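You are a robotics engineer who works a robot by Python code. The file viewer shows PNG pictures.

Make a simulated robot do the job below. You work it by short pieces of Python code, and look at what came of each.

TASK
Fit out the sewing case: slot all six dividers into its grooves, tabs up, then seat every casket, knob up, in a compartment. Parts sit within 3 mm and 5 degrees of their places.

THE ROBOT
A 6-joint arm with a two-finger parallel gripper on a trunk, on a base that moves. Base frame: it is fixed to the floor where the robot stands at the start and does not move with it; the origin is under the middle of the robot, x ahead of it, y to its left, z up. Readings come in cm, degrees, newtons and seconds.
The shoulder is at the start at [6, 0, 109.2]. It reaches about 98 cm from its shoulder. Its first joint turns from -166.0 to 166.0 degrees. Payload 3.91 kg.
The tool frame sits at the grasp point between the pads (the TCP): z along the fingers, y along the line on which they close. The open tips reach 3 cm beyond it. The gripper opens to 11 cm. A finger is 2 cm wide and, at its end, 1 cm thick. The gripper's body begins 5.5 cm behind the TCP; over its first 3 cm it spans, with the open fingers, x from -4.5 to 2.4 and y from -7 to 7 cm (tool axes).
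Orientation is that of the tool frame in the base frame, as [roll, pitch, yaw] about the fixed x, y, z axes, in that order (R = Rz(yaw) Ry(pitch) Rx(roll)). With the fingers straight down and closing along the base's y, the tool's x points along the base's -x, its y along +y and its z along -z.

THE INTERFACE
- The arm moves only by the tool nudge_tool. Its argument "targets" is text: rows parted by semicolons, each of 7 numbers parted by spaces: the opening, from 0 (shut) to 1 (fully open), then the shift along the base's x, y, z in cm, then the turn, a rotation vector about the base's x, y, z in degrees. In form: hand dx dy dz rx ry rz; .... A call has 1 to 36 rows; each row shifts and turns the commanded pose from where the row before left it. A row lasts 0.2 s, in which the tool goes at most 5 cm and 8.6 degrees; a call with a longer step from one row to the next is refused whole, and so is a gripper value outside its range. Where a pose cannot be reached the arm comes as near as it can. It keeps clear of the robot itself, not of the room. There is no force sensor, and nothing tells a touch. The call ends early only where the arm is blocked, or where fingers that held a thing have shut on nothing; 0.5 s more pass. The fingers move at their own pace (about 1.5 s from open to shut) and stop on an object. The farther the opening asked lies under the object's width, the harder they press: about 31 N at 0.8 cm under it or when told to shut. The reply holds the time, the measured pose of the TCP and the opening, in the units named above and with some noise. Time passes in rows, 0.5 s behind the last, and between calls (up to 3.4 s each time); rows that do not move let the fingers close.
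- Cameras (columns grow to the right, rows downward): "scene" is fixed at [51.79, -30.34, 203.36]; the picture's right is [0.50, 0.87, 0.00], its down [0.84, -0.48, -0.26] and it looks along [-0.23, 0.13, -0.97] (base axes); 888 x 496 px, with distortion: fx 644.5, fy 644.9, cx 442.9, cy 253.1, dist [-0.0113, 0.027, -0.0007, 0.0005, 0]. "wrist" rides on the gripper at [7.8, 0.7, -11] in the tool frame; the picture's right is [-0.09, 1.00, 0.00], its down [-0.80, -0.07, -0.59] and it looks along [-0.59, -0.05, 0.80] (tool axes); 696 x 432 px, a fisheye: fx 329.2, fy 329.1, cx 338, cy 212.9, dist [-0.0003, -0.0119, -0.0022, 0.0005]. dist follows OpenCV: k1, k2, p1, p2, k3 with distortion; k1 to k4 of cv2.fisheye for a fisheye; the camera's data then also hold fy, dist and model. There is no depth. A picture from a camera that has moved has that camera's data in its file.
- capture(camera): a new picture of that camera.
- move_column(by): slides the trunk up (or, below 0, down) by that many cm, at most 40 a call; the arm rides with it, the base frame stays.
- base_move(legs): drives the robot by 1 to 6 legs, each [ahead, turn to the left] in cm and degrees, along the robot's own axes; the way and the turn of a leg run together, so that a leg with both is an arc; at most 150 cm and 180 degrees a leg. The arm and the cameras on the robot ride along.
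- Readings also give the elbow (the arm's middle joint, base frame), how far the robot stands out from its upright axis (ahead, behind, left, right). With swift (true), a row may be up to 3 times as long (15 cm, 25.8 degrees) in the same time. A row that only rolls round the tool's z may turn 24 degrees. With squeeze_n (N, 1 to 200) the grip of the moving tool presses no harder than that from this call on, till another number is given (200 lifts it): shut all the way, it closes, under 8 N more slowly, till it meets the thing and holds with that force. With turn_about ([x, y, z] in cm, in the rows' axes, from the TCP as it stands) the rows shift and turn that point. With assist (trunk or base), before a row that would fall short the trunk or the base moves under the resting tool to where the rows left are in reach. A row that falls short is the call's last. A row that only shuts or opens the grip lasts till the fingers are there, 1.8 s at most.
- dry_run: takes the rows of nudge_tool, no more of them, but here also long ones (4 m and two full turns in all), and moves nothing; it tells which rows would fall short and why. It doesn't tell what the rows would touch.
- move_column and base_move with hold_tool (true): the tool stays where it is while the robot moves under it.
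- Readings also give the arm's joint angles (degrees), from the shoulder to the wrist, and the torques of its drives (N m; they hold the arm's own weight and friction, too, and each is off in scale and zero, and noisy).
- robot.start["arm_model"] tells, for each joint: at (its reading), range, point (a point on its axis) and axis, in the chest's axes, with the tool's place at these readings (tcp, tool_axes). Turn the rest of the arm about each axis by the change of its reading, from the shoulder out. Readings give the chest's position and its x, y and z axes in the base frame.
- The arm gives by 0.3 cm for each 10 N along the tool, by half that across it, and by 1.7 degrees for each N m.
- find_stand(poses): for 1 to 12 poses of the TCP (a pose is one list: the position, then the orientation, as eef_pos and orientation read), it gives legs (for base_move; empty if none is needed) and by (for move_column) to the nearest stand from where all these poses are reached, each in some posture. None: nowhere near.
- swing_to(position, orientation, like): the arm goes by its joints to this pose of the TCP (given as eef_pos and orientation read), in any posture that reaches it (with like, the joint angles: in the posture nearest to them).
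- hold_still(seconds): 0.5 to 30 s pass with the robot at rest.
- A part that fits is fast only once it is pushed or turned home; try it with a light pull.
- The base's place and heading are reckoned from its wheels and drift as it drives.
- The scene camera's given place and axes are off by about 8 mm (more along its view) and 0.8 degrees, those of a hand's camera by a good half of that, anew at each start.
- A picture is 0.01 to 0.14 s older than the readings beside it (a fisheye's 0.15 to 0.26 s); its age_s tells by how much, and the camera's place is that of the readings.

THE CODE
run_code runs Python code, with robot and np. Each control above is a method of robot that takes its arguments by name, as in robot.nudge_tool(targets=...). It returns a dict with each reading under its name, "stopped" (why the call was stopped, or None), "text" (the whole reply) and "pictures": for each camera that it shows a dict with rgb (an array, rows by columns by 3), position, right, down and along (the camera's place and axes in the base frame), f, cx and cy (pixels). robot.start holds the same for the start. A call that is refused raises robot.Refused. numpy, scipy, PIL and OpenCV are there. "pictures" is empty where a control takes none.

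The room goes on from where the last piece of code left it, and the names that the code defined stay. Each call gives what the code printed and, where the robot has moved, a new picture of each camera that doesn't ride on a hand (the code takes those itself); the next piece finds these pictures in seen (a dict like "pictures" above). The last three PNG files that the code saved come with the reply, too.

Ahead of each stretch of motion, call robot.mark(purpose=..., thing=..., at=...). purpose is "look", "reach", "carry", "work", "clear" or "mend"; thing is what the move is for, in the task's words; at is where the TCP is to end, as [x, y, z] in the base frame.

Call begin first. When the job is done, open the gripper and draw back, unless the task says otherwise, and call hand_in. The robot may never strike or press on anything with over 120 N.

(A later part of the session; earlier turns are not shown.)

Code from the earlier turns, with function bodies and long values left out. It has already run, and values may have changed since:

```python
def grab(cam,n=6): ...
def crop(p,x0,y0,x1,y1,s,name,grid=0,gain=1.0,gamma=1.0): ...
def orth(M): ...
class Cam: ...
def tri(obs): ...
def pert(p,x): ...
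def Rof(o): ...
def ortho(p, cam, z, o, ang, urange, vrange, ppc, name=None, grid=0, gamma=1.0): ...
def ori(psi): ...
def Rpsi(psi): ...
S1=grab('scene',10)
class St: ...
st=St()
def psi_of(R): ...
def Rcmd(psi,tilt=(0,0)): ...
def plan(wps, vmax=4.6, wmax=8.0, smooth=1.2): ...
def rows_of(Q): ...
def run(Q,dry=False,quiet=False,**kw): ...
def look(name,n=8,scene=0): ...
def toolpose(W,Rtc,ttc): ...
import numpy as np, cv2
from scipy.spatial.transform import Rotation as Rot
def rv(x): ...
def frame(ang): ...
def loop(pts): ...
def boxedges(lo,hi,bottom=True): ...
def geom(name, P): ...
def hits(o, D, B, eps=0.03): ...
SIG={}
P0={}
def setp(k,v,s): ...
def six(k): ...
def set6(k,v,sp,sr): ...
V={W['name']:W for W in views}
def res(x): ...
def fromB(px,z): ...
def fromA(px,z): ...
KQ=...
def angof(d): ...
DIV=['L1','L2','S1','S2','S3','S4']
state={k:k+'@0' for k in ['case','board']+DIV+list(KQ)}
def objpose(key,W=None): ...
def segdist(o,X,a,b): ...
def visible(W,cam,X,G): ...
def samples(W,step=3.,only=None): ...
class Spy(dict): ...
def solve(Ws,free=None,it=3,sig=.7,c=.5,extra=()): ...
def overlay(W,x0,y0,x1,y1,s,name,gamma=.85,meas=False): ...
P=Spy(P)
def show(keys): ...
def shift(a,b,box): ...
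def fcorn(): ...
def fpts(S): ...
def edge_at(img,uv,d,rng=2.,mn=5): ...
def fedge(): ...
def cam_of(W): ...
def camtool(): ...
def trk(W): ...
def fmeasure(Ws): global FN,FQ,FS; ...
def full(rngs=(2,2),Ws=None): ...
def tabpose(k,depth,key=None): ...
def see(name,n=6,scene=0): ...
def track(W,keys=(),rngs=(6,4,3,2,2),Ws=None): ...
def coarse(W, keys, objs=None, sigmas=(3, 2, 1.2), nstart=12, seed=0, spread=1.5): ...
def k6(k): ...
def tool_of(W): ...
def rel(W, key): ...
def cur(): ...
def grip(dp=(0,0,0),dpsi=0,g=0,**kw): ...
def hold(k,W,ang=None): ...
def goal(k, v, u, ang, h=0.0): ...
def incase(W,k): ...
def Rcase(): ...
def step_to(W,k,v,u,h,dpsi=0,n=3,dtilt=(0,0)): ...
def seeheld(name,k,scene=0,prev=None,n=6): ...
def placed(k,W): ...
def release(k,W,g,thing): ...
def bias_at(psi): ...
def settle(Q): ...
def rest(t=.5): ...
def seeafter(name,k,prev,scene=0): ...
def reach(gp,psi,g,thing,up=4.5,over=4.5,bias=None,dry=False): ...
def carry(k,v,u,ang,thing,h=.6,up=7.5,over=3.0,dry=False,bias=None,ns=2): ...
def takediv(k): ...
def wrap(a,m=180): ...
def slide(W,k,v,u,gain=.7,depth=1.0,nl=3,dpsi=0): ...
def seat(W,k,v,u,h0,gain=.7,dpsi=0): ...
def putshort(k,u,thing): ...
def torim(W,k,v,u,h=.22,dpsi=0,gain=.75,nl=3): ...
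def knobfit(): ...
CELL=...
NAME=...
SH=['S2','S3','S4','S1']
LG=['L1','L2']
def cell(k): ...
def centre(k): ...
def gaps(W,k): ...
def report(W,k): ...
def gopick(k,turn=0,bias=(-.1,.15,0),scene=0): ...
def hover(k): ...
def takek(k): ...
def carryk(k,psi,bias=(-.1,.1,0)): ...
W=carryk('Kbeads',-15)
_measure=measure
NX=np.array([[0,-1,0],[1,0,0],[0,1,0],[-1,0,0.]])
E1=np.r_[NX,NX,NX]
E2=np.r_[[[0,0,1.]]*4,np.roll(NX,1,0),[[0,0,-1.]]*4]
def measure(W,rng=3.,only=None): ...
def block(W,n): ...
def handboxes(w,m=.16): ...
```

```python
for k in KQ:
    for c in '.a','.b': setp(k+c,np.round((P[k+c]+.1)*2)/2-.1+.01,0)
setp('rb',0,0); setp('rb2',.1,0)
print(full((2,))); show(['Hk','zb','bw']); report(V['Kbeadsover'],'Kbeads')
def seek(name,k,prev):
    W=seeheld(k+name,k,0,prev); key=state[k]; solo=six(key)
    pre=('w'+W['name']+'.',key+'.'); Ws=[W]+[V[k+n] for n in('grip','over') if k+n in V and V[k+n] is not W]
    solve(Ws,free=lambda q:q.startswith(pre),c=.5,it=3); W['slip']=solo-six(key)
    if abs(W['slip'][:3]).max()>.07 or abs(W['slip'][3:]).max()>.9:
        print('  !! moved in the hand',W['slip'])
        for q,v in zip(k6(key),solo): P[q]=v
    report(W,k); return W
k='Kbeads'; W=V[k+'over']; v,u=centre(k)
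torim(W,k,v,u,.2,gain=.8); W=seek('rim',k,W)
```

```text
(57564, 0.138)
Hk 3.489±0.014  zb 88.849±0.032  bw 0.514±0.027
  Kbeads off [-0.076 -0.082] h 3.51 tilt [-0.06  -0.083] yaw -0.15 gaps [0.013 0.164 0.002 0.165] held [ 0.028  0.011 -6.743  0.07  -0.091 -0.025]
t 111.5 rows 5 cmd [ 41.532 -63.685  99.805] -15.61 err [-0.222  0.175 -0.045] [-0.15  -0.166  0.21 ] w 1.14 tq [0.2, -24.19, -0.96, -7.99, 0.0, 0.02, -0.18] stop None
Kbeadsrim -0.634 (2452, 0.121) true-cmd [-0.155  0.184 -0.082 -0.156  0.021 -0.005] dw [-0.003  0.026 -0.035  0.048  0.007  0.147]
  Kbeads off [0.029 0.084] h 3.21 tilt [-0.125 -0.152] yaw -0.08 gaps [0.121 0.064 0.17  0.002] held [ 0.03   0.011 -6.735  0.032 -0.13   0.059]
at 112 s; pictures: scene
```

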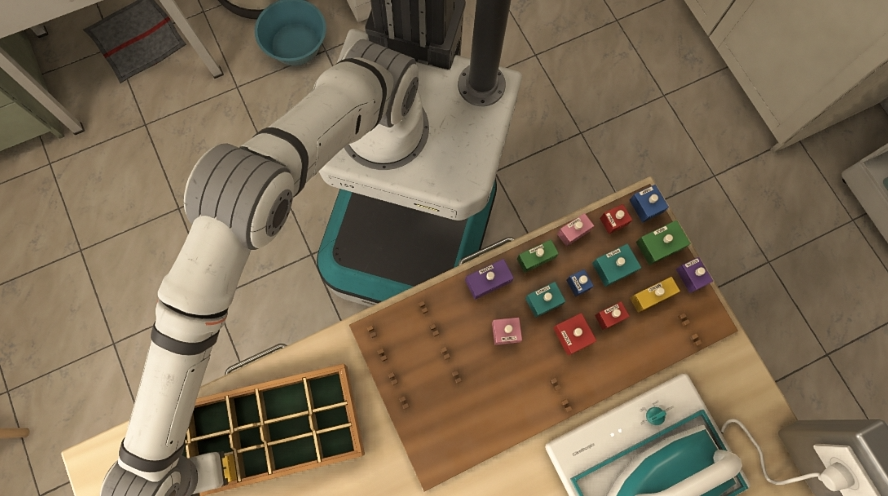

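```python
def enter(k,Ws,wcur=.7,depth=.7):
    W=Ws[-1]; x=incase(W,k); v,u=centre(k); Rc=Rcase()
    e=[(objpose(state[k],X)[1]-X['cmd'][:3])@Rc for X in Ws]; est=e[-1] if len(e)==1 else wcur*e[-1]+(1-wcur)*np.mean(e[:-1],0)
    off=np.r_[x[0]-v,x[1]-u]+(est-e[-1])[:2]; d=Rc@[-off[0],-off[1],0]; top=P['Hc']+hover(k); gap=x[2]-top; a=cur(); Q=[]; tq=st.last['joint torques'][1]
    dpsi=-.6*wrap(x[5],90) if abs(wrap(x[5],90))>.25 else 0
    for f in (.5,1): q=a.copy(); q[:3]+=(d+[0,0,-max(gap-.08,0)])*f; q[3]+=dpsi*f; Q.append(q)
    for f in (.3,.7,1,1): q=Q[1].copy(); q[2]-=(depth+min(gap,.08))*f; Q.append(q)
    r=run(np.array(Q)); dt=r['joint torques'][1]-tq; print(' corr',-off,'shoulder torque change %.2f'%dt); return dt
k='Kbeads'; dt=enter(k,[V[k+'over'],V[k+'rim']],depth=.45); W=seek('in',k,V[k+'rim'])
overlay(W,200,40,480,220,6,'a.png');
```

```text
t 112.9 rows 6 cmd [ 41.502 -63.732  99.141] -15.61 err [-0.152  0.252 -0.011] [-0.246 -0.139  0.21 ] w 1.14 tq [-0.65, -24.16, -0.99, -8.07, -0.08, 0.07, -0.11] stop None
 corr [-0.016 -0.054] shoulder torque change 0.03
Kbeadsin -0.626 (2581, 0.114) true-cmd [-0.183  0.142 -0.049 -0.165  0.021  0.006] dw [-0.028 -0.076 -0.02   0.051  0.036  0.129]
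  Kbeads off [-0.005 -0.021] h 2.58 tilt [-0.171 -0.148] yaw -0.08 gaps [0.087 0.098 0.065 0.107] held [ 0.028  0.009 -6.737 -0.006 -0.124  0.047]
at 113 s; pictures: scene, a.png
```

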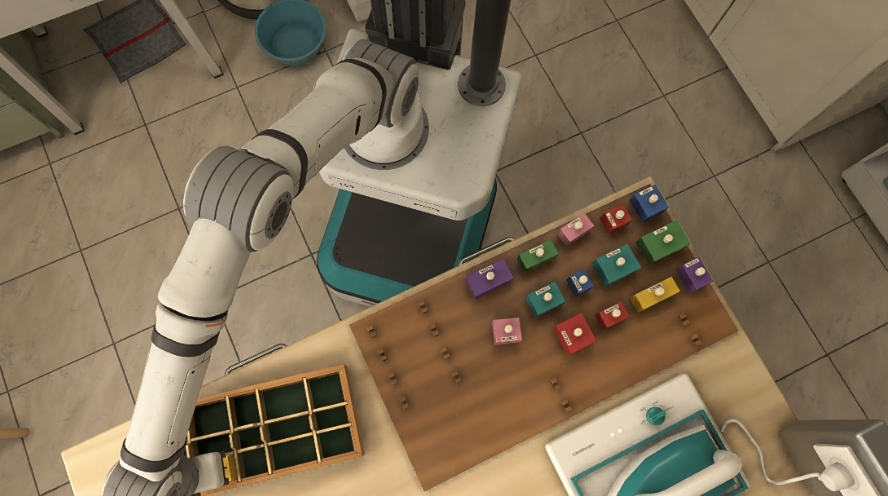

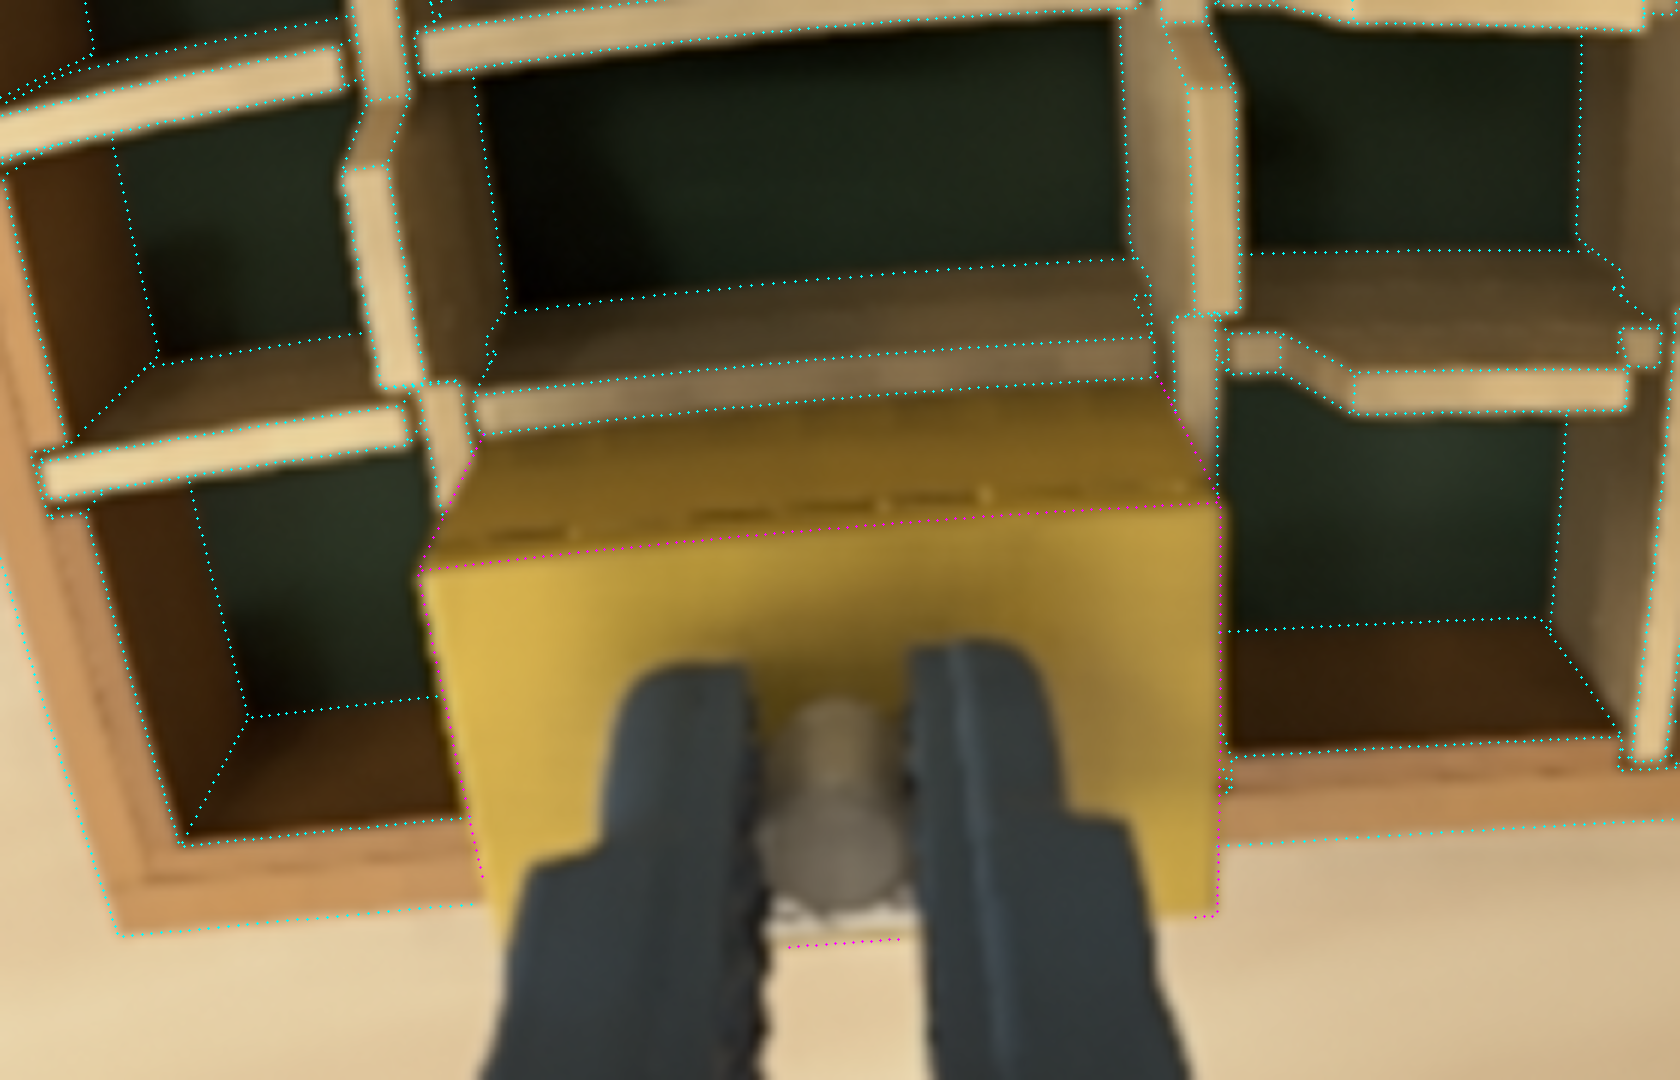

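```python
def finishk(k,W,g=.18):
    v,u=centre(k); seat(W,k,v,u,-.04,gain=.5)
    W=seeheld(k+'down',k,0,W); x=report(W,k)
    assert x[2]<.25 and abs(x[3:5]).max()<2
    release(k,W,g,NAME[k])
    W=seeafter(k+'rel',k,W); return W
W=finishk('Kbeads',V['Kbeadsin']); overlay(W,100,0,640,260,3.3,'b.png')
W=gopick('Kpearls',bias=(-.12,.13,0)); overlay(W,100,0,640,260,3.3,'a.png');
```

```text
t 114.2 rows 6 cmd [ 41.507 -63.723  96.519] -15.61 err [-0.347  0.193  0.101] [-0.273 -0.236  0.21 ] w 1.14 tq [0.75, -22.42, -1.03, -6.52, -0.26, 0.07, -0.15] stop None
 shoulder torque change 1.74
Kbeadsdown -0.628 (2789, 0.171) true-cmd [-0.256  0.084  0.087 -0.165  0.04  -0.022] dw [ 0.052 -0.021 -0.039  0.11   0.125  0.115]
  Kbeads off [-0.105 -0.012] h 0.05 tilt [-0.055  0.341] yaw -0.84 gaps [-0.055  0.155  0.048  0.072] held [-0.017  0.083 -6.785  0.114  0.349 -0.682]
t 115.0 rows 1 cmd [ 41.507 -63.723  96.519] -15.61 err [-0.297  0.193 -0.059] [-0.177 -0.262  0.21 ] w 2.01 tq [-0.2, -25.05, -1.01, -7.36, -0.1, -0.05, -0.13] stop None
Kbeadsrel -0.619 (2768, 0.181) true-cmd [-0.265  0.054 -0.103 -0.16  -0.009 -0.031] dw [-0.116 -0.085 -0.08   0.052  0.112  0.087]
 placed Kbeads (2746, 0.178) [ 4.367 -7.486  0.088  0.     0.    -0.217]
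t 119.1 rows 20 cmd [ 44.414 -10.834  95.688] -23.13 err [-0.114  0.084  0.082] [-0.145  0.17   0.33 ] w 2.64 tq [-0.19, -14.78, -1.05, -5.05, 0.01, -0.09, -0.14] stop None
Kpearlspre -0.467 (1587, 0.217) true-cmd [-0.135  0.111  0.115 -0.236  0.368  0.166] dw [ 0.109  0.008 -0.033 -0.046 -0.018  0.041]
(1579, 0.195) [-0.006  0.07  -6.954  0.353 -0.247  0.392]
at 119 s; pictures: scene, b.png, a.png
```

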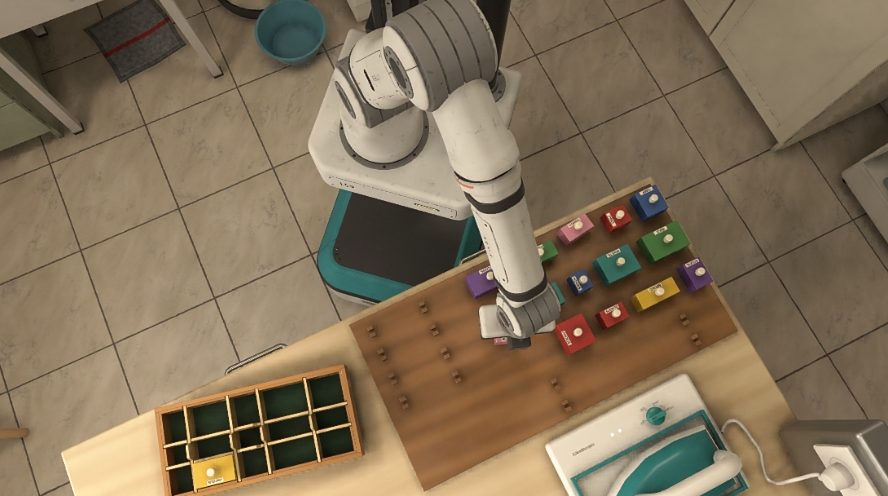

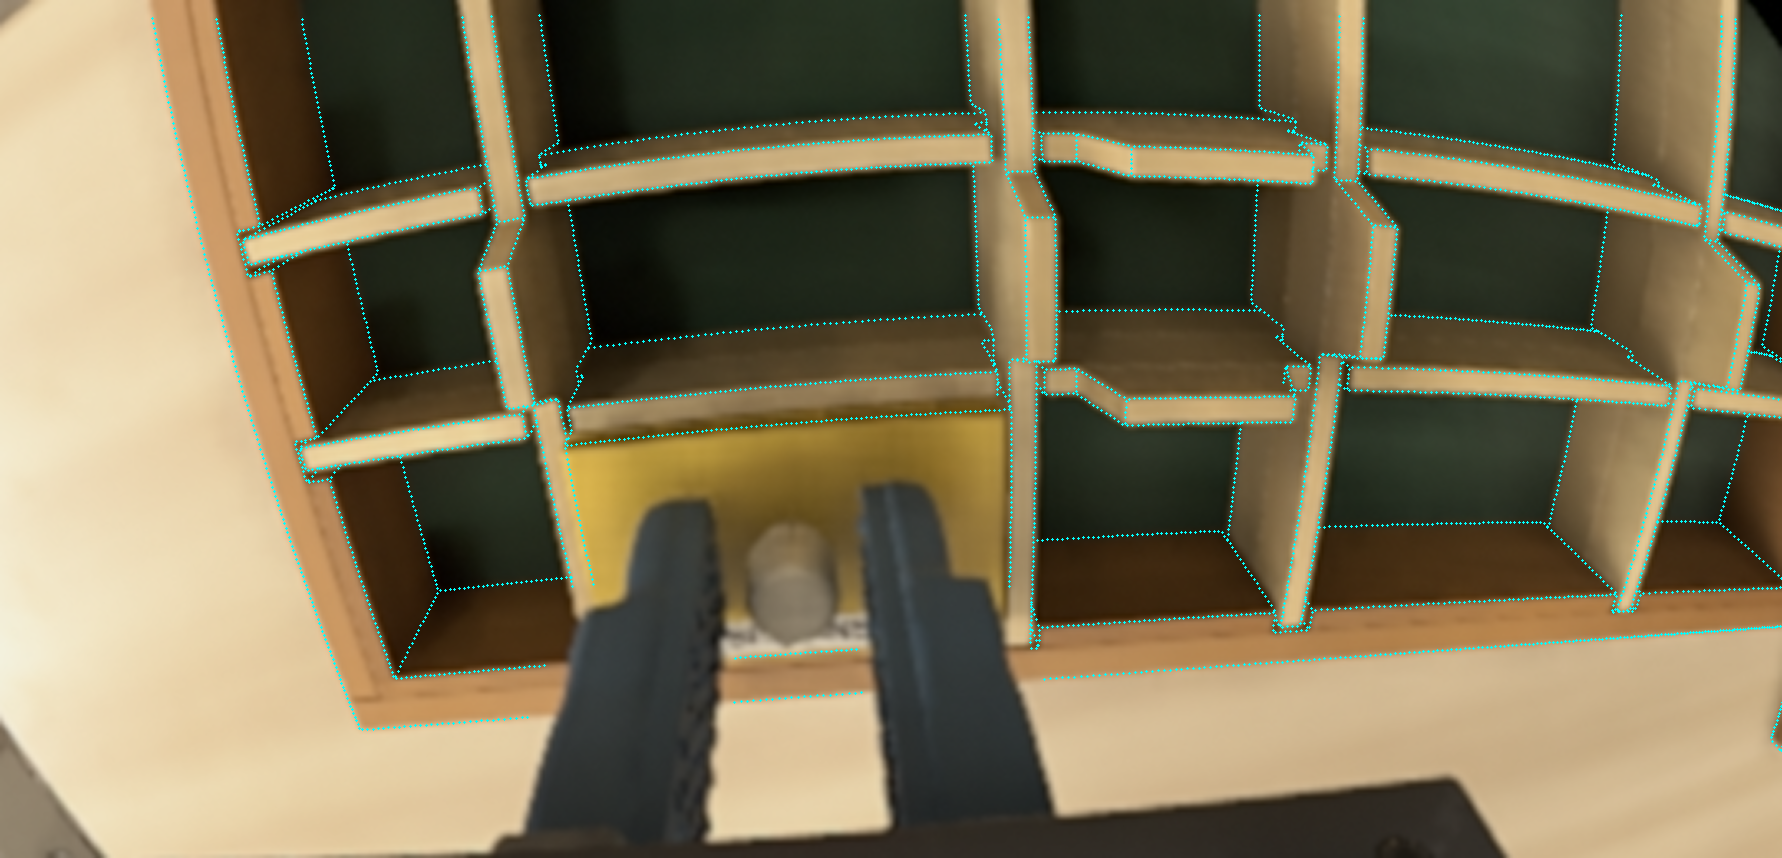

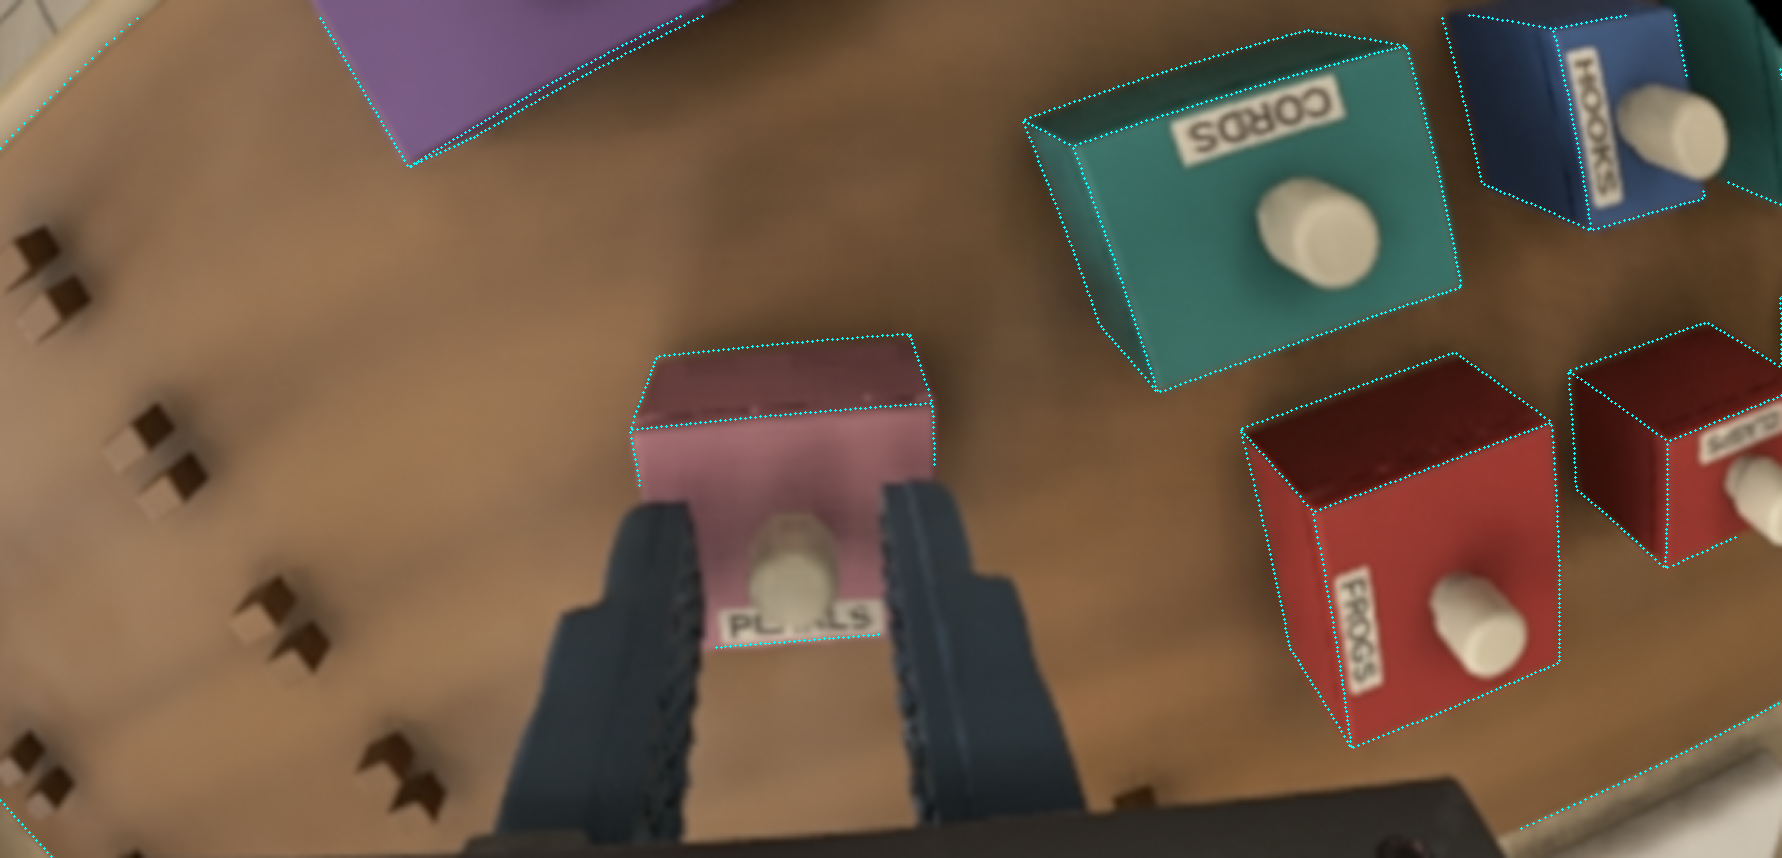

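```python
def divcheck(W,apply=.035):
    keys=[n+'@c.x' for n in LG]+[n+'@c.y' for n in SH]; kr=[n+'@c.rz' for n in DIV]; sv={q:(P[q],P0[q],SIG[q]) for q in keys+kr+k6('w'+W['name'])}
    for q in keys: P0[q]=P[q]; SIG[q]=.03
    for q in kr: P0[q]=P[q]; SIG[q]=.1
    solve([W],free=lambda q:q in sv,c=.5,it=3); d=np.array([P[q]-sv[q][0] for q in keys]); dr=np.array([P[q]-sv[q][0] for q in kr]); print('  dividers moved',d,dr)
    if abs(d).max()<apply and abs(dr).max()<.25:
        for q,v in sv.items(): P[q],P0[q],SIG[q]=v
    else: print('  -> taken over')
def offs(k,Ws,wcur=.6):
    W=Ws[-1]; x=incase(W,k); v,u=centre(k); Rc=Rcase()
    e=[(objpose(state[k],X)[1]-X['cmd'][:3])@Rc for X in Ws]; o=np.r_[x[0]-v,x[1]-u]
    if len(e)==1: return o-np.clip(o*.4,-.045,.045)
    return o+((1-wcur)*(np.mean(e[:-1],0)-e[-1]))[:2]
def lower(k,Ws,top,to):
    # centre the casket above the height top, and go down to the height to
    x=incase(Ws[-1],k); off=offs(k,Ws); d=Rcase()@[-off[0],-off[1],0]; a=cur(); Q=[]; tq=st.last['joint torques'][1]
    yw=np.mean([wrap(incase(X,k)[5],90)+st.psi-X['cmd'][3] for X in Ws[-2:]]); dpsi=-.7*yw if abs(yw)>.25 else 0
    h1=min(x[2],max(to,top+.08))
    for f in (.5,1): q=a.copy(); q[:3]+=(d+[0,0,h1-x[2]])*f; q[3]+=dpsi*f; Q.append(q)
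    for f in ((.3,.7,1,1) if to<h1-.01 else (1,1)): q=Q[1].copy(); q[2]+=(to-h1)*f; Q.append(q)
    r=run(np.array(Q),quiet=True); dt=r['joint torques'][1]-tq; print(' lower to %.2f'%to,'corr',-off,'%.2f'%dpsi,'torque change %.2f'%dt); return dt
def seeheld(name,k,scene=0,prev=None,n=5):
    W=see(name,n,scene); kk=k6('w'+name)
    if prev is not None:
        e=trk(prev); Rw=rv(e[3:])@Rcmd(st.psi,st.tilt); x=np.r_[st.p+e[:3]-W['tt'],np.degrees(Rot.from_matrix(Rw@W['Rt'].T).as_rotvec())]
        for a,b in zip(kk,x): P[a]=b
    sc=coarse(W,kk,objs=[o for o in state if o!=k],spread=1.5,nstart=8); o=track(W,[state[k]] if k else [],rngs=(3,2,2))
    print(name,sc,o,'true-cmd',trk(W)); assert o[1]<.36
    return W
def finishk(k,W,g=.18):
    v,u=centre(k); seat(W,k,v,u,-.02,gain=.5)
    W=seeheld(k+'down',None,0,W); x=report(W,k)
    assert x[2]<.25
    release(k,W,g,NAME[k])
    W=seeafter(k+'rel',k,W); assert P[k+'@c.z']<.25; return W
def putk(k,g=.18):
    Ws=[V[k+'over']]; divcheck(Ws[0]); top=P['Hc']+hover(k)
    if gaps(Ws[0],k).min()<.045:
        lower(k,Ws,top,top+.2); Ws.append(seek('rim',k,Ws[-1]))
        if abs(offs(k,Ws)).max()>.1: lower(k,Ws,top,top+.15); Ws.append(seek('rim2',k,Ws[-1]))
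    for i,(tp,to) in enumerate(([(top,P['Hc']+.25)] if hover(k) else [])+[(P['Hc'],P['Hc']-.5)]):
        dt=lower(k,Ws,tp,to); W=seek('in%d'%i,k,Ws[-1]); Ws.append(W)
        assert dt<1.5 and abs(W['slip'][3:5]).max()<1.2 and incase(W,k)[2]<to+.2,'caught'
    return finishk(k,Ws[-1],g)
def carryk(k,psi,bias=(-.15,.11,-.03)):
    v,u=centre(k); x=six(state[k]); ang=90*np.round((psi+x[5]-P['case@0.rz'])/90); assert int(round(ang/90))%2==CELL[k][2]
    h=hover(k)+.5
    carry(k,v,u,ang,(NAME[k],psi),h=h,up=8,over=max(4.2-h,2.4),bias=np.array(bias))
    return seek('over',k,None)
k='Kpearls'; takek(k); W=carryk(k,-15); overlay(W,100,0,640,260,3,'a.png'); W=putk(k); overlay(W,100,0,640,260,3,'b.png');
```

```text
t 120.0 rows 2 cmd [ 44.432 -10.781  95.688] -23.13 err [-0.132  0.041  0.052] [-0.145  0.17   0.33 ] w 1.14 tq [-0.04, -15.16, -0.95, -5.45, -0.05, -0.04, -0.17] stop None
 grip -0.47 (1575, 0.212) [-0.149  0.05  -0.045 -0.202  0.339  0.173] held [-0.036  0.021 -6.774  0.364 -0.059 -0.457]
t 124.2 rows 20 cmd [ 43.134 -57.98  101.398] -15.02 err [-0.184  0.16  -0.118] [-0.238  0.271  0.121] w 1.14 tq [-0.16, -23.3, -0.95, -7.41, -0.1, -0.08, -0.11] stop None
Kpearlsover -0.639 (2410, 0.173) true-cmd [-0.148  0.001 -0.067 -0.265  0.316 -0.114]
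  Kpearls off [ 0.081 -0.165] h 4.78 tilt [-0.17  -0.167] yaw -0.02 gaps [ 0.172  0.01  -0.096  0.233] held [ 0.041  0.    -6.773  0.169 -0.4   -0.364]
  dividers moved [-0.009 -0.035 -0.01  -0.006  0.001 -0.001] [-0.032  0.017  0.003 -0.057 -0.012 -0.005]
  -> taken over
 lower to 4.52 corr [-0.047  0.119] 0.00 torque change 0.76
Kpearlsrim -0.625 (2353, 0.122) true-cmd [-0.254  0.089 -0.088 -0.254  0.273 -0.122]
  Kpearls off [-0.079  0.017] h 4.52 tilt [-0.241 -0.139] yaw -0.12 gaps [0.026 0.183 0.085 0.052] held [ 0.032 -0.    -6.742  0.076 -0.334 -0.456]
 lower to 3.25 corr [0.038 0.008] 0.00 torque change -0.16
Kpearlsin0 -0.628 (2455, 0.122) true-cmd [-0.221  0.019  0.098 -0.277  0.237 -0.117]
  Kpearls off [ 0.021 -0.03 ] h 3.42 tilt [-0.146 -0.267] yaw -0.03 gaps [0.129 0.087 0.042 0.101] held [ 0.038  0.006 -6.759  0.185 -0.421 -0.374]
 lower to 2.50 corr [-0.019  0.018] 0.00 torque change -0.45
Kpearlsin1 -0.63 (2748, 0.132) true-cmd [-0.17   0.068  0.048 -0.21   0.252 -0.104]
  Kpearls off [0.03  0.057] h 2.46 tilt [-0.072 -0.206] yaw 0.00 gaps [0.139 0.079 0.13  0.015] held [ 0.034  0.007 -6.751  0.197 -0.393 -0.353]
t 129.1 rows 6 cmd [ 43.124 -57.856  96.457] -15.02 err [-0.194  0.056  0.233] [-0.264  0.174  0.121] w 1.14 tq [0.11, -20.43, -0.97, -6.29, -0.04, -0.04, -0.2] stop None
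 shoulder torque change 2.72
Kpearlsdown -0.614 (3105, 0.127) true-cmd [-0.202 -0.013  0.187 -0.262  0.216 -0.114]
  Kpearls off [ 0.011 -0.063] h 0.12 tilt [-0.113 -0.254] yaw -0.01 gaps [0.12  0.098 0.009 0.135] held [ 0.034  0.007 -6.751  0.197 -0.393 -0.353]
t 129.7 rows 1 cmd [ 43.124 -57.856  96.457] -15.02 err [-0.054  0.066 -0.127] [-0.142  0.245  0.121] w 2.01 tq [-0.21, -22.98, -0.99, -6.92, -0.1, -0.1, -0.15] stop None
Kpearlsrel -0.622 (3099, 0.128) true-cmd [-0.203 -0.013  0.107 -0.174  0.234 -0.093]
 placed Kpearls (3097, 0.126) [ 4.457 -1.603  0.05   0.     0.    -0.016]
at 130 s; pictures: scene, a.png, b.png
```

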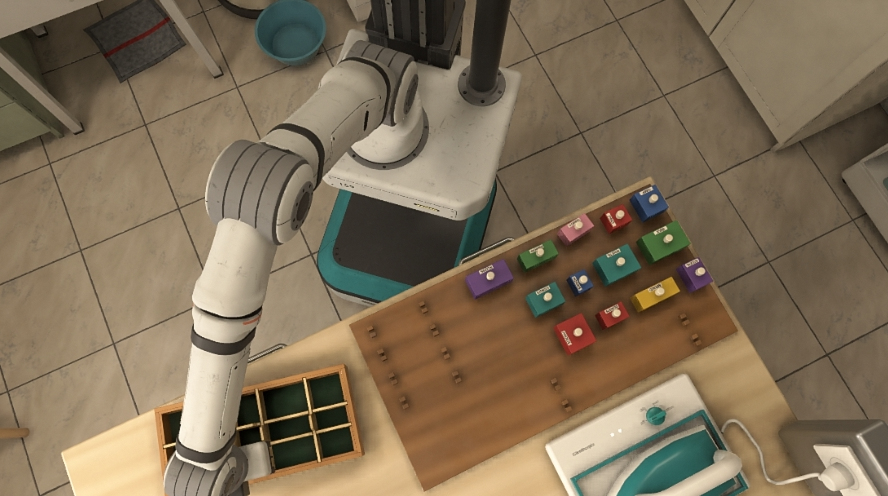

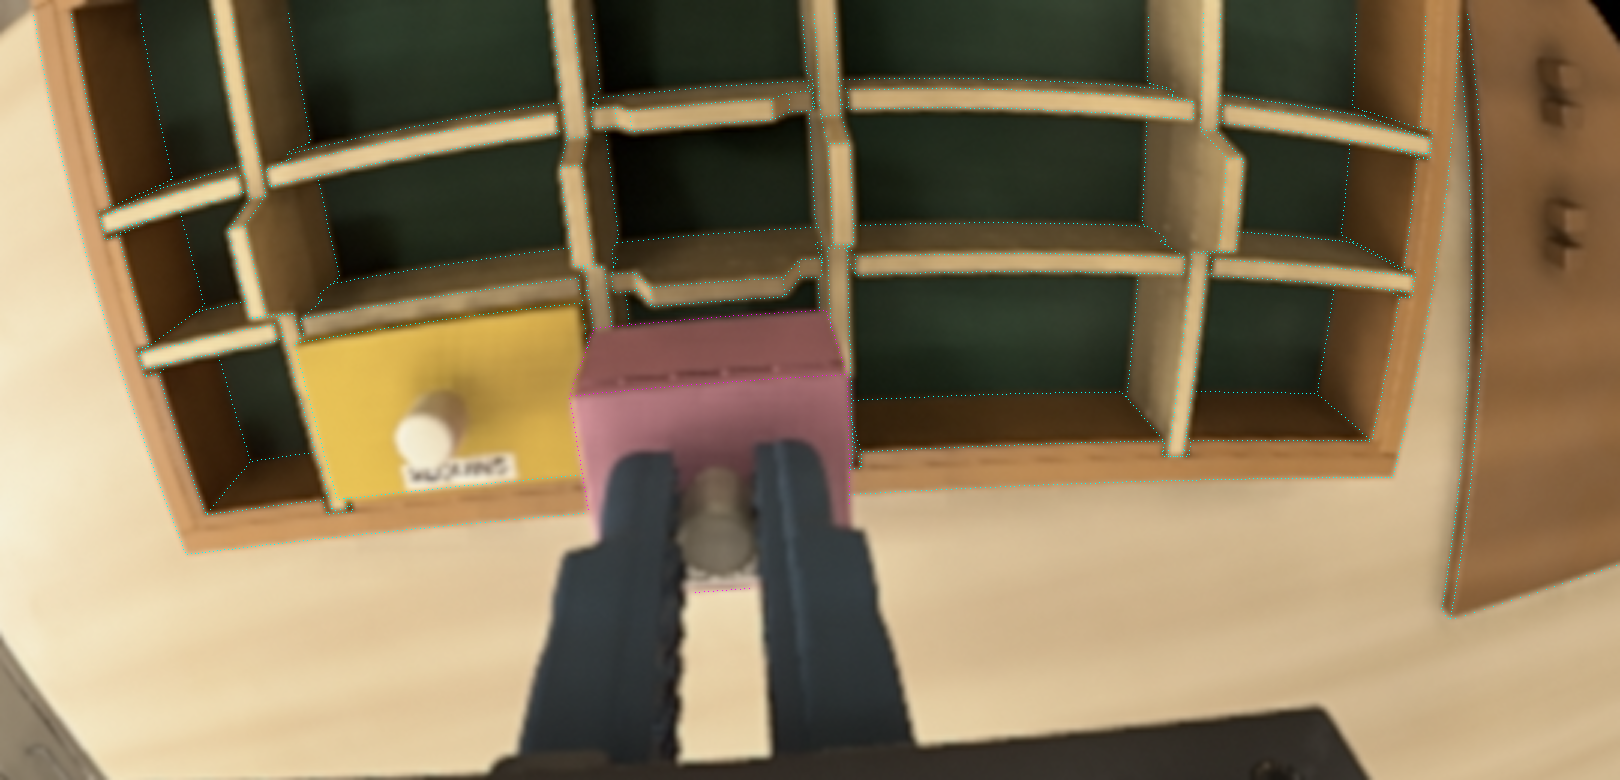

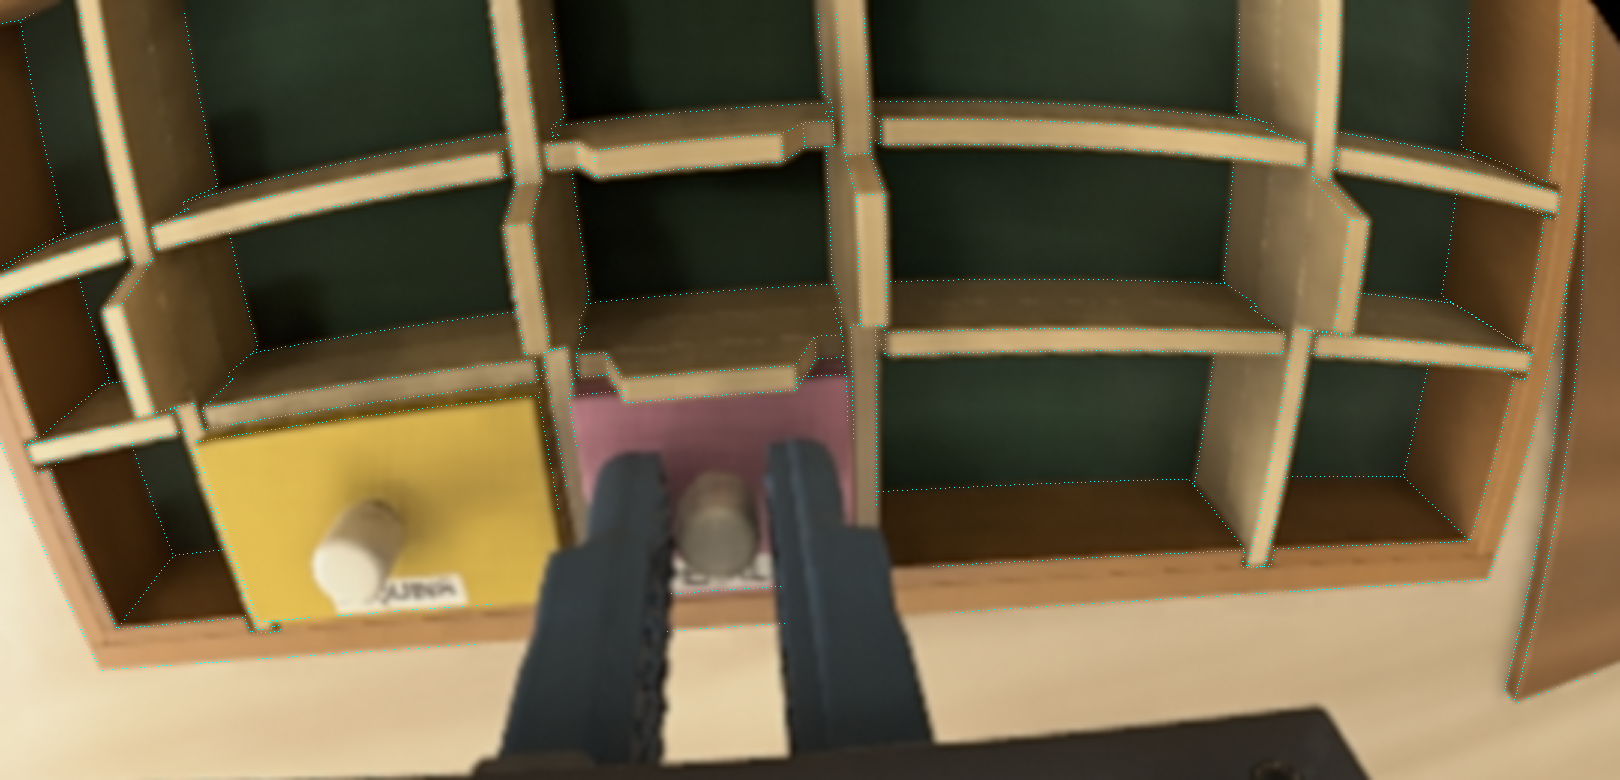

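```python
k='Kclasps'; gopick(k,bias=(-.12,.08,0)); takek(k); W=carryk(k,-15,bias=(-.17,.07,-.05)); W=putk(k,g=.16); overlay(W,100,0,640,260,2.6,'b.png');
```

```text
t 134.4 rows 22 cmd [51.02   6.781 95.688] -3.21 err [-0.29   0.139 -0.088] [-0.194  0.111  0.112] w 2.6 tq [-0.27, -19.4, -1.0, -6.19, -0.07, -0.09, -0.14] stop None
Kclaspspre -0.454 (1450, 0.305) true-cmd [-0.108  0.045  0.06  -0.374  0.064 -0.08 ]
(1441, 0.303) [-0.034  0.063 -6.9    0.369 -0.047  0.509]
t 135.3 rows 2 cmd [50.999  6.833 95.688] -3.21 err [-0.219  0.107 -0.008] [-0.194  0.111  0.112] w 1.12 tq [-0.15, -19.26, -0.95, -6.48, -0.07, -0.05, -0.12] stop None
 grip -0.461 (1485, 0.299) [-0.084  0.     0.05  -0.358  0.056 -0.082] held [-0.011  0.021 -6.87   0.3   -0.135  0.471]
t 140.3 rows 24 cmd [ 39.26  -56.859 101.514] -15.95 err [-0.25   0.109  0.056] [-0.111  0.343  0.349] w 1.12 tq [-0.32, -21.16, -0.88, -7.58, -0.11, 0.05, -0.12] stop None
Kclaspsover -0.62 (2850, 0.122) true-cmd [-0.223 -0.007  0.033 -0.224  0.435  0.22 ]
  Kclasps off [-0.067 -0.126] h 4.92 tilt [-0.019  0.199] yaw 0.09 gaps [ 0.008  0.142 -0.055  0.197] held [-0.004  0.023 -6.859  0.312 -0.16   0.344]
  dividers moved [0.001 0.005 0.001 0.008 0.012 0.005] [-0.012 -0.006 -0.019 -0.043 -0.02   0.027]
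 lower to 4.52 corr [0.04  0.081] 0.00 torque change -0.17
Kclaspsrim -0.618 (2887, 0.128) true-cmd [-0.229  0.039  0.148 -0.245  0.421  0.22 ]
  Kclasps off [-0.053  0.011] h 4.67 tilt [-0.002  0.123] yaw 0.25 gaps [0.016 0.122 0.078 0.056] held [-0.015  0.038 -6.827  0.345 -0.218  0.498]
 lower to 3.25 corr [0.047 0.005] 0.00 torque change -0.52
Kclaspsin0 -0.617 (3010, 0.151) true-cmd [-0.246  0.125  0.058 -0.23   0.4    0.208]
  Kclasps off [-0.038  0.088] h 3.14 tilt [0.057 0.1  ] yaw 0.06 gaps [ 0.038  0.114  0.16  -0.016] held [-0.009  0.03  -6.849  0.386 -0.223  0.322]
 lower to 2.50 corr [ 0.02  -0.047] 0.00 torque change 0.78
Kclaspsin1 -0.613 (3069, 0.141) true-cmd [-0.274  0.119  0.157 -0.226  0.431  0.191]
  Kclasps off [-0.051  0.023] h 2.61 tilt [-0.091  0.153] yaw -0.04 gaps [0.026 0.128 0.095 0.05 ] held [-0.013  0.026 -6.837  0.243 -0.202  0.241]
t 145.5 rows 6 cmd [ 39.396 -56.868  96.433] -15.95 err [-0.346  0.158  0.267] [-0.138  0.247  0.349] w 1.12 tq [-0.19, -17.89, -1.03, -5.82, 0.02, -0.31, -0.18] stop None
 shoulder torque change 3.18
Kclaspsdown -0.62 (3208, 0.161) true-cmd [-0.316  0.05   0.296 -0.268  0.428  0.17 ]
  Kclasps off [-0.046 -0.071] h 0.12 tilt [-0.131  0.138] yaw -0.06 gaps [0.03  0.122 0.001 0.143] held [-0.013  0.026 -6.837  0.243 -0.202  0.241]
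t 146.3 rows 1 cmd [ 39.396 -56.868  96.433] -15.95 err [-0.256  0.148 -0.033] [-0.138  0.247  0.349] w 1.74 tq [-0.34, -22.13, -1.06, -6.8, -0.14, -0.07, -0.11] stop None
Kclaspsrel -0.617 (3171, 0.165) true-cmd [-0.298  0.019  0.003 -0.216  0.368  0.171]
 placed Kclasps (3172, 0.164) [ 0.438 -1.61   0.094  0.     0.    -0.054]
at 146 s; pictures: scene, b.png
```

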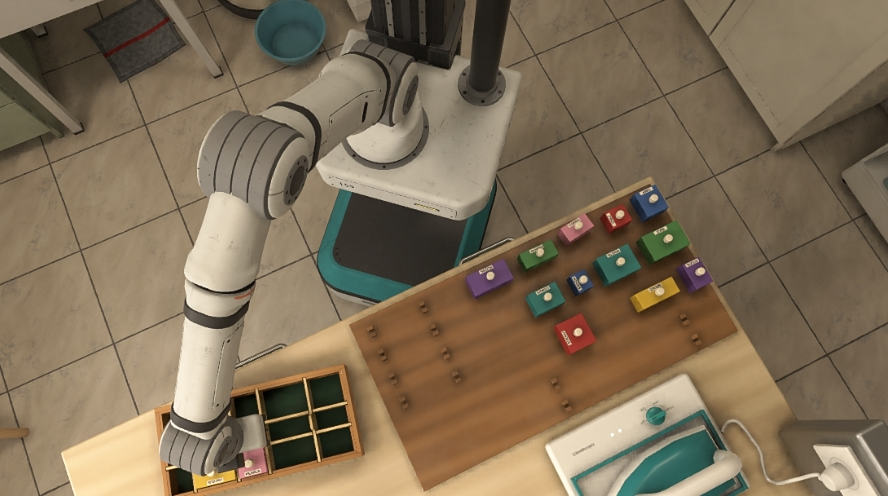

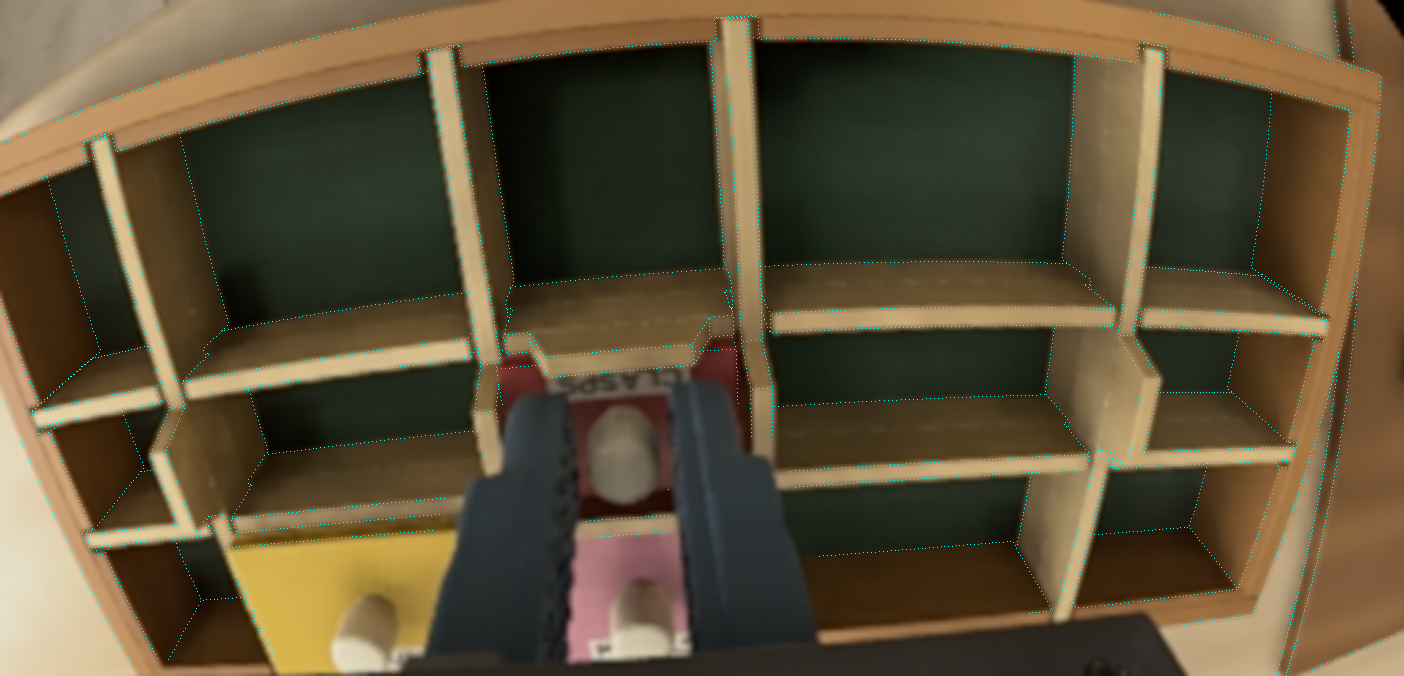

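```python
def finishk(k,W,g=.18):
    v,u=centre(k); seat(W,k,v,u,.03,gain=.5)
    W=seeheld(k+'down',None,0,W); x=report(W,k)
    assert x[2]<.27
    release(k,W,g,NAME[k])
    W=seeafter(k+'rel',k,W); assert P[k+'@c.z']<.25; return W
def report(W,k):
    x=incase(W,k); v,u=centre(k); print('   off',np.r_[x[0]-v,x[1]-u].round(2),'h %.2f'%x[2],'tilt',x[3:5].round(1),'yaw %.2f'%wrap(x[5],90),'gaps',gaps(W,k).round(2)); return x
def seeheld(name,k,scene=0,prev=None,n=5):
    W=see(name,n,scene); kk=k6('w'+name)
    if prev is not None:
        e=trk(prev); Rw=rv(e[3:])@Rcmd(st.psi,st.tilt); x=np.r_[st.p+e[:3]-W['tt'],np.degrees(Rot.from_matrix(Rw@W['Rt'].T).as_rotvec())]
        for a,b in zip(kk,x): P[a]=b
    sc=coarse(W,kk,objs=[o for o in state if o!=k],spread=1.5,nstart=8); o=track(W,[state[k]] if k else [],rngs=(3,2,2))
    print(name,o,trk(W).round(2)); assert o[1]<.4
    return W
def casemoved(S):
    print('case shift px',[shift(S1,S,b)[:2].round(2) for b in[(148,402,160,420),(336,358,350,370),(355,440,368,460)]])
k='Kribbon'; W=gopick(k,bias=(-.15,.08,0),scene=3); casemoved(W['scene']); overlay(W,100,0,640,260,2,'a.png')
takek(k); W=carryk(k,-15,bias=(-.23,.07,0)); W=putk(k); overlay(W,100,0,640,260,2,'b.png');
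```

```text
t 150.6 rows 21 cmd [35.502  0.903 95.688] -3.21 err [-0.282  0.217 -0.028] [-0.189  0.211  0.209] w 2.64 tq [-0.13, -11.55, -1.03, -5.24, 0.02, -0.13, -0.19] stop None
Kribbonpre (1502, 0.305) [-0.19  0.13  0.09 -0.23  0.2   0.06]
(1502, 0.297) [ 0.063 -0.038 -6.936  0.222 -0.214  0.094]
case shift px [array([0.05, 0.01], dtype=float32), array([ 0.01, -0.24], dtype=float32), array([0.02, 0.09], dtype=float32)]
t 151.4 rows 1 cmd [35.502  0.903 95.688] -3.21 err [-0.252  0.247 -0.048] [-0.189  0.211  0.209] w 1.13 tq [-0.05, -12.25, -0.95, -4.71, -0.1, 0.0, -0.17] stop None
 grip -0.447 (1538, 0.306) [-0.193  0.132 -0.051 -0.159  0.209  0.065] held [ 0.081  0.006 -6.785  0.057 -0.392  0.198]
t 156.3 rows 24 cmd [ 37.632 -62.575 101.379] -15.68 err [-0.212  0.215  0.031] [-0.123 -0.069  0.176] w 1.13 tq [-0.23, -22.72, -0.94, -7.6, -0.06, 0.03, -0.15] stop None
Kribbonover (2684, 0.144) [-0.31  0.08  0.12 -0.18 -0.05  0.08]
   off [-0.06 -0.03] h 4.96 tilt [-0.1 -0.6] yaw -0.08 gaps [0.02 0.14 0.06 0.12]
  dividers moved [ 0.004  0.006 -0.    -0.012  0.018 -0.   ] [ 0.1    0.004  0.003 -0.043  0.009  0.109]
 lower to 4.52 corr [0.036 0.018] 0.00 torque change -0.33
Kribbonrim (2700, 0.141) [-0.35  0.05  0.09 -0.15 -0.02  0.08]
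   off [-0.06 -0.04] h 4.50 tilt [-0.1 -0.6] yaw -0.06 gaps [0.01 0.14 0.05 0.13]
 lower to 3.25 corr [0.047 0.03 ] 0.00 torque change -0.41
Kribbonin0 (2685, 0.152) [-0.33 -0.03  0.14 -0.19 -0.06  0.08]
   off [ 0.04 -0.1 ] h 3.29 tilt [-0.3 -0.6] yaw -0.12 gaps [ 0.11  0.04 -0.01  0.19]
 lower to 2.50 corr [-0.024  0.06 ] 0.00 torque change 0.38
Kribbonin1 (2744, 0.153) [-0.34  0.03  0.15 -0.08 -0.01  0.11]
   off [-0.02  0.03] h 2.51 tilt [-0.1 -0.5] yaw -0.06 gaps [0.05 0.1  0.12 0.06]
t 161.3 rows 6 cmd [ 37.724 -62.504  96.414] -15.68 err [-0.234  0.014  0.296] [-0.123 -0.069  0.176] w 1.13 tq [-0.4, -19.41, -0.99, -6.17, -0.17, -0.19, -0.08] stop None
 shoulder torque change 3.67
Kribbondown (2830, 0.16) [-0.29  0.03  0.21 -0.08  0.01  0.1 ]
   off [0.03 0.03] h 0.09 tilt [-0.1 -0.5] yaw -0.07 gaps [0.11 0.04 0.12 0.05]
t 162.1 rows 1 cmd [ 37.724 -62.504  96.414] -15.68 err [-0.224  0.134 -0.024] [-0.123 -0.069  0.176] w 2.03 tq [-0.07, -23.6, -0.95, -7.04, -0.07, -0.1, -0.15] stop None
Kribbonrel (2763, 0.16) [-0.26  0.01 -0.05 -0.02  0.09  0.1 ]
 placed Kribbon (2782, 0.159) [ 0.516 -7.491 -0.024  0.     0.    -0.049]
at 162 s; pictures: scene, a.png, b.png
```

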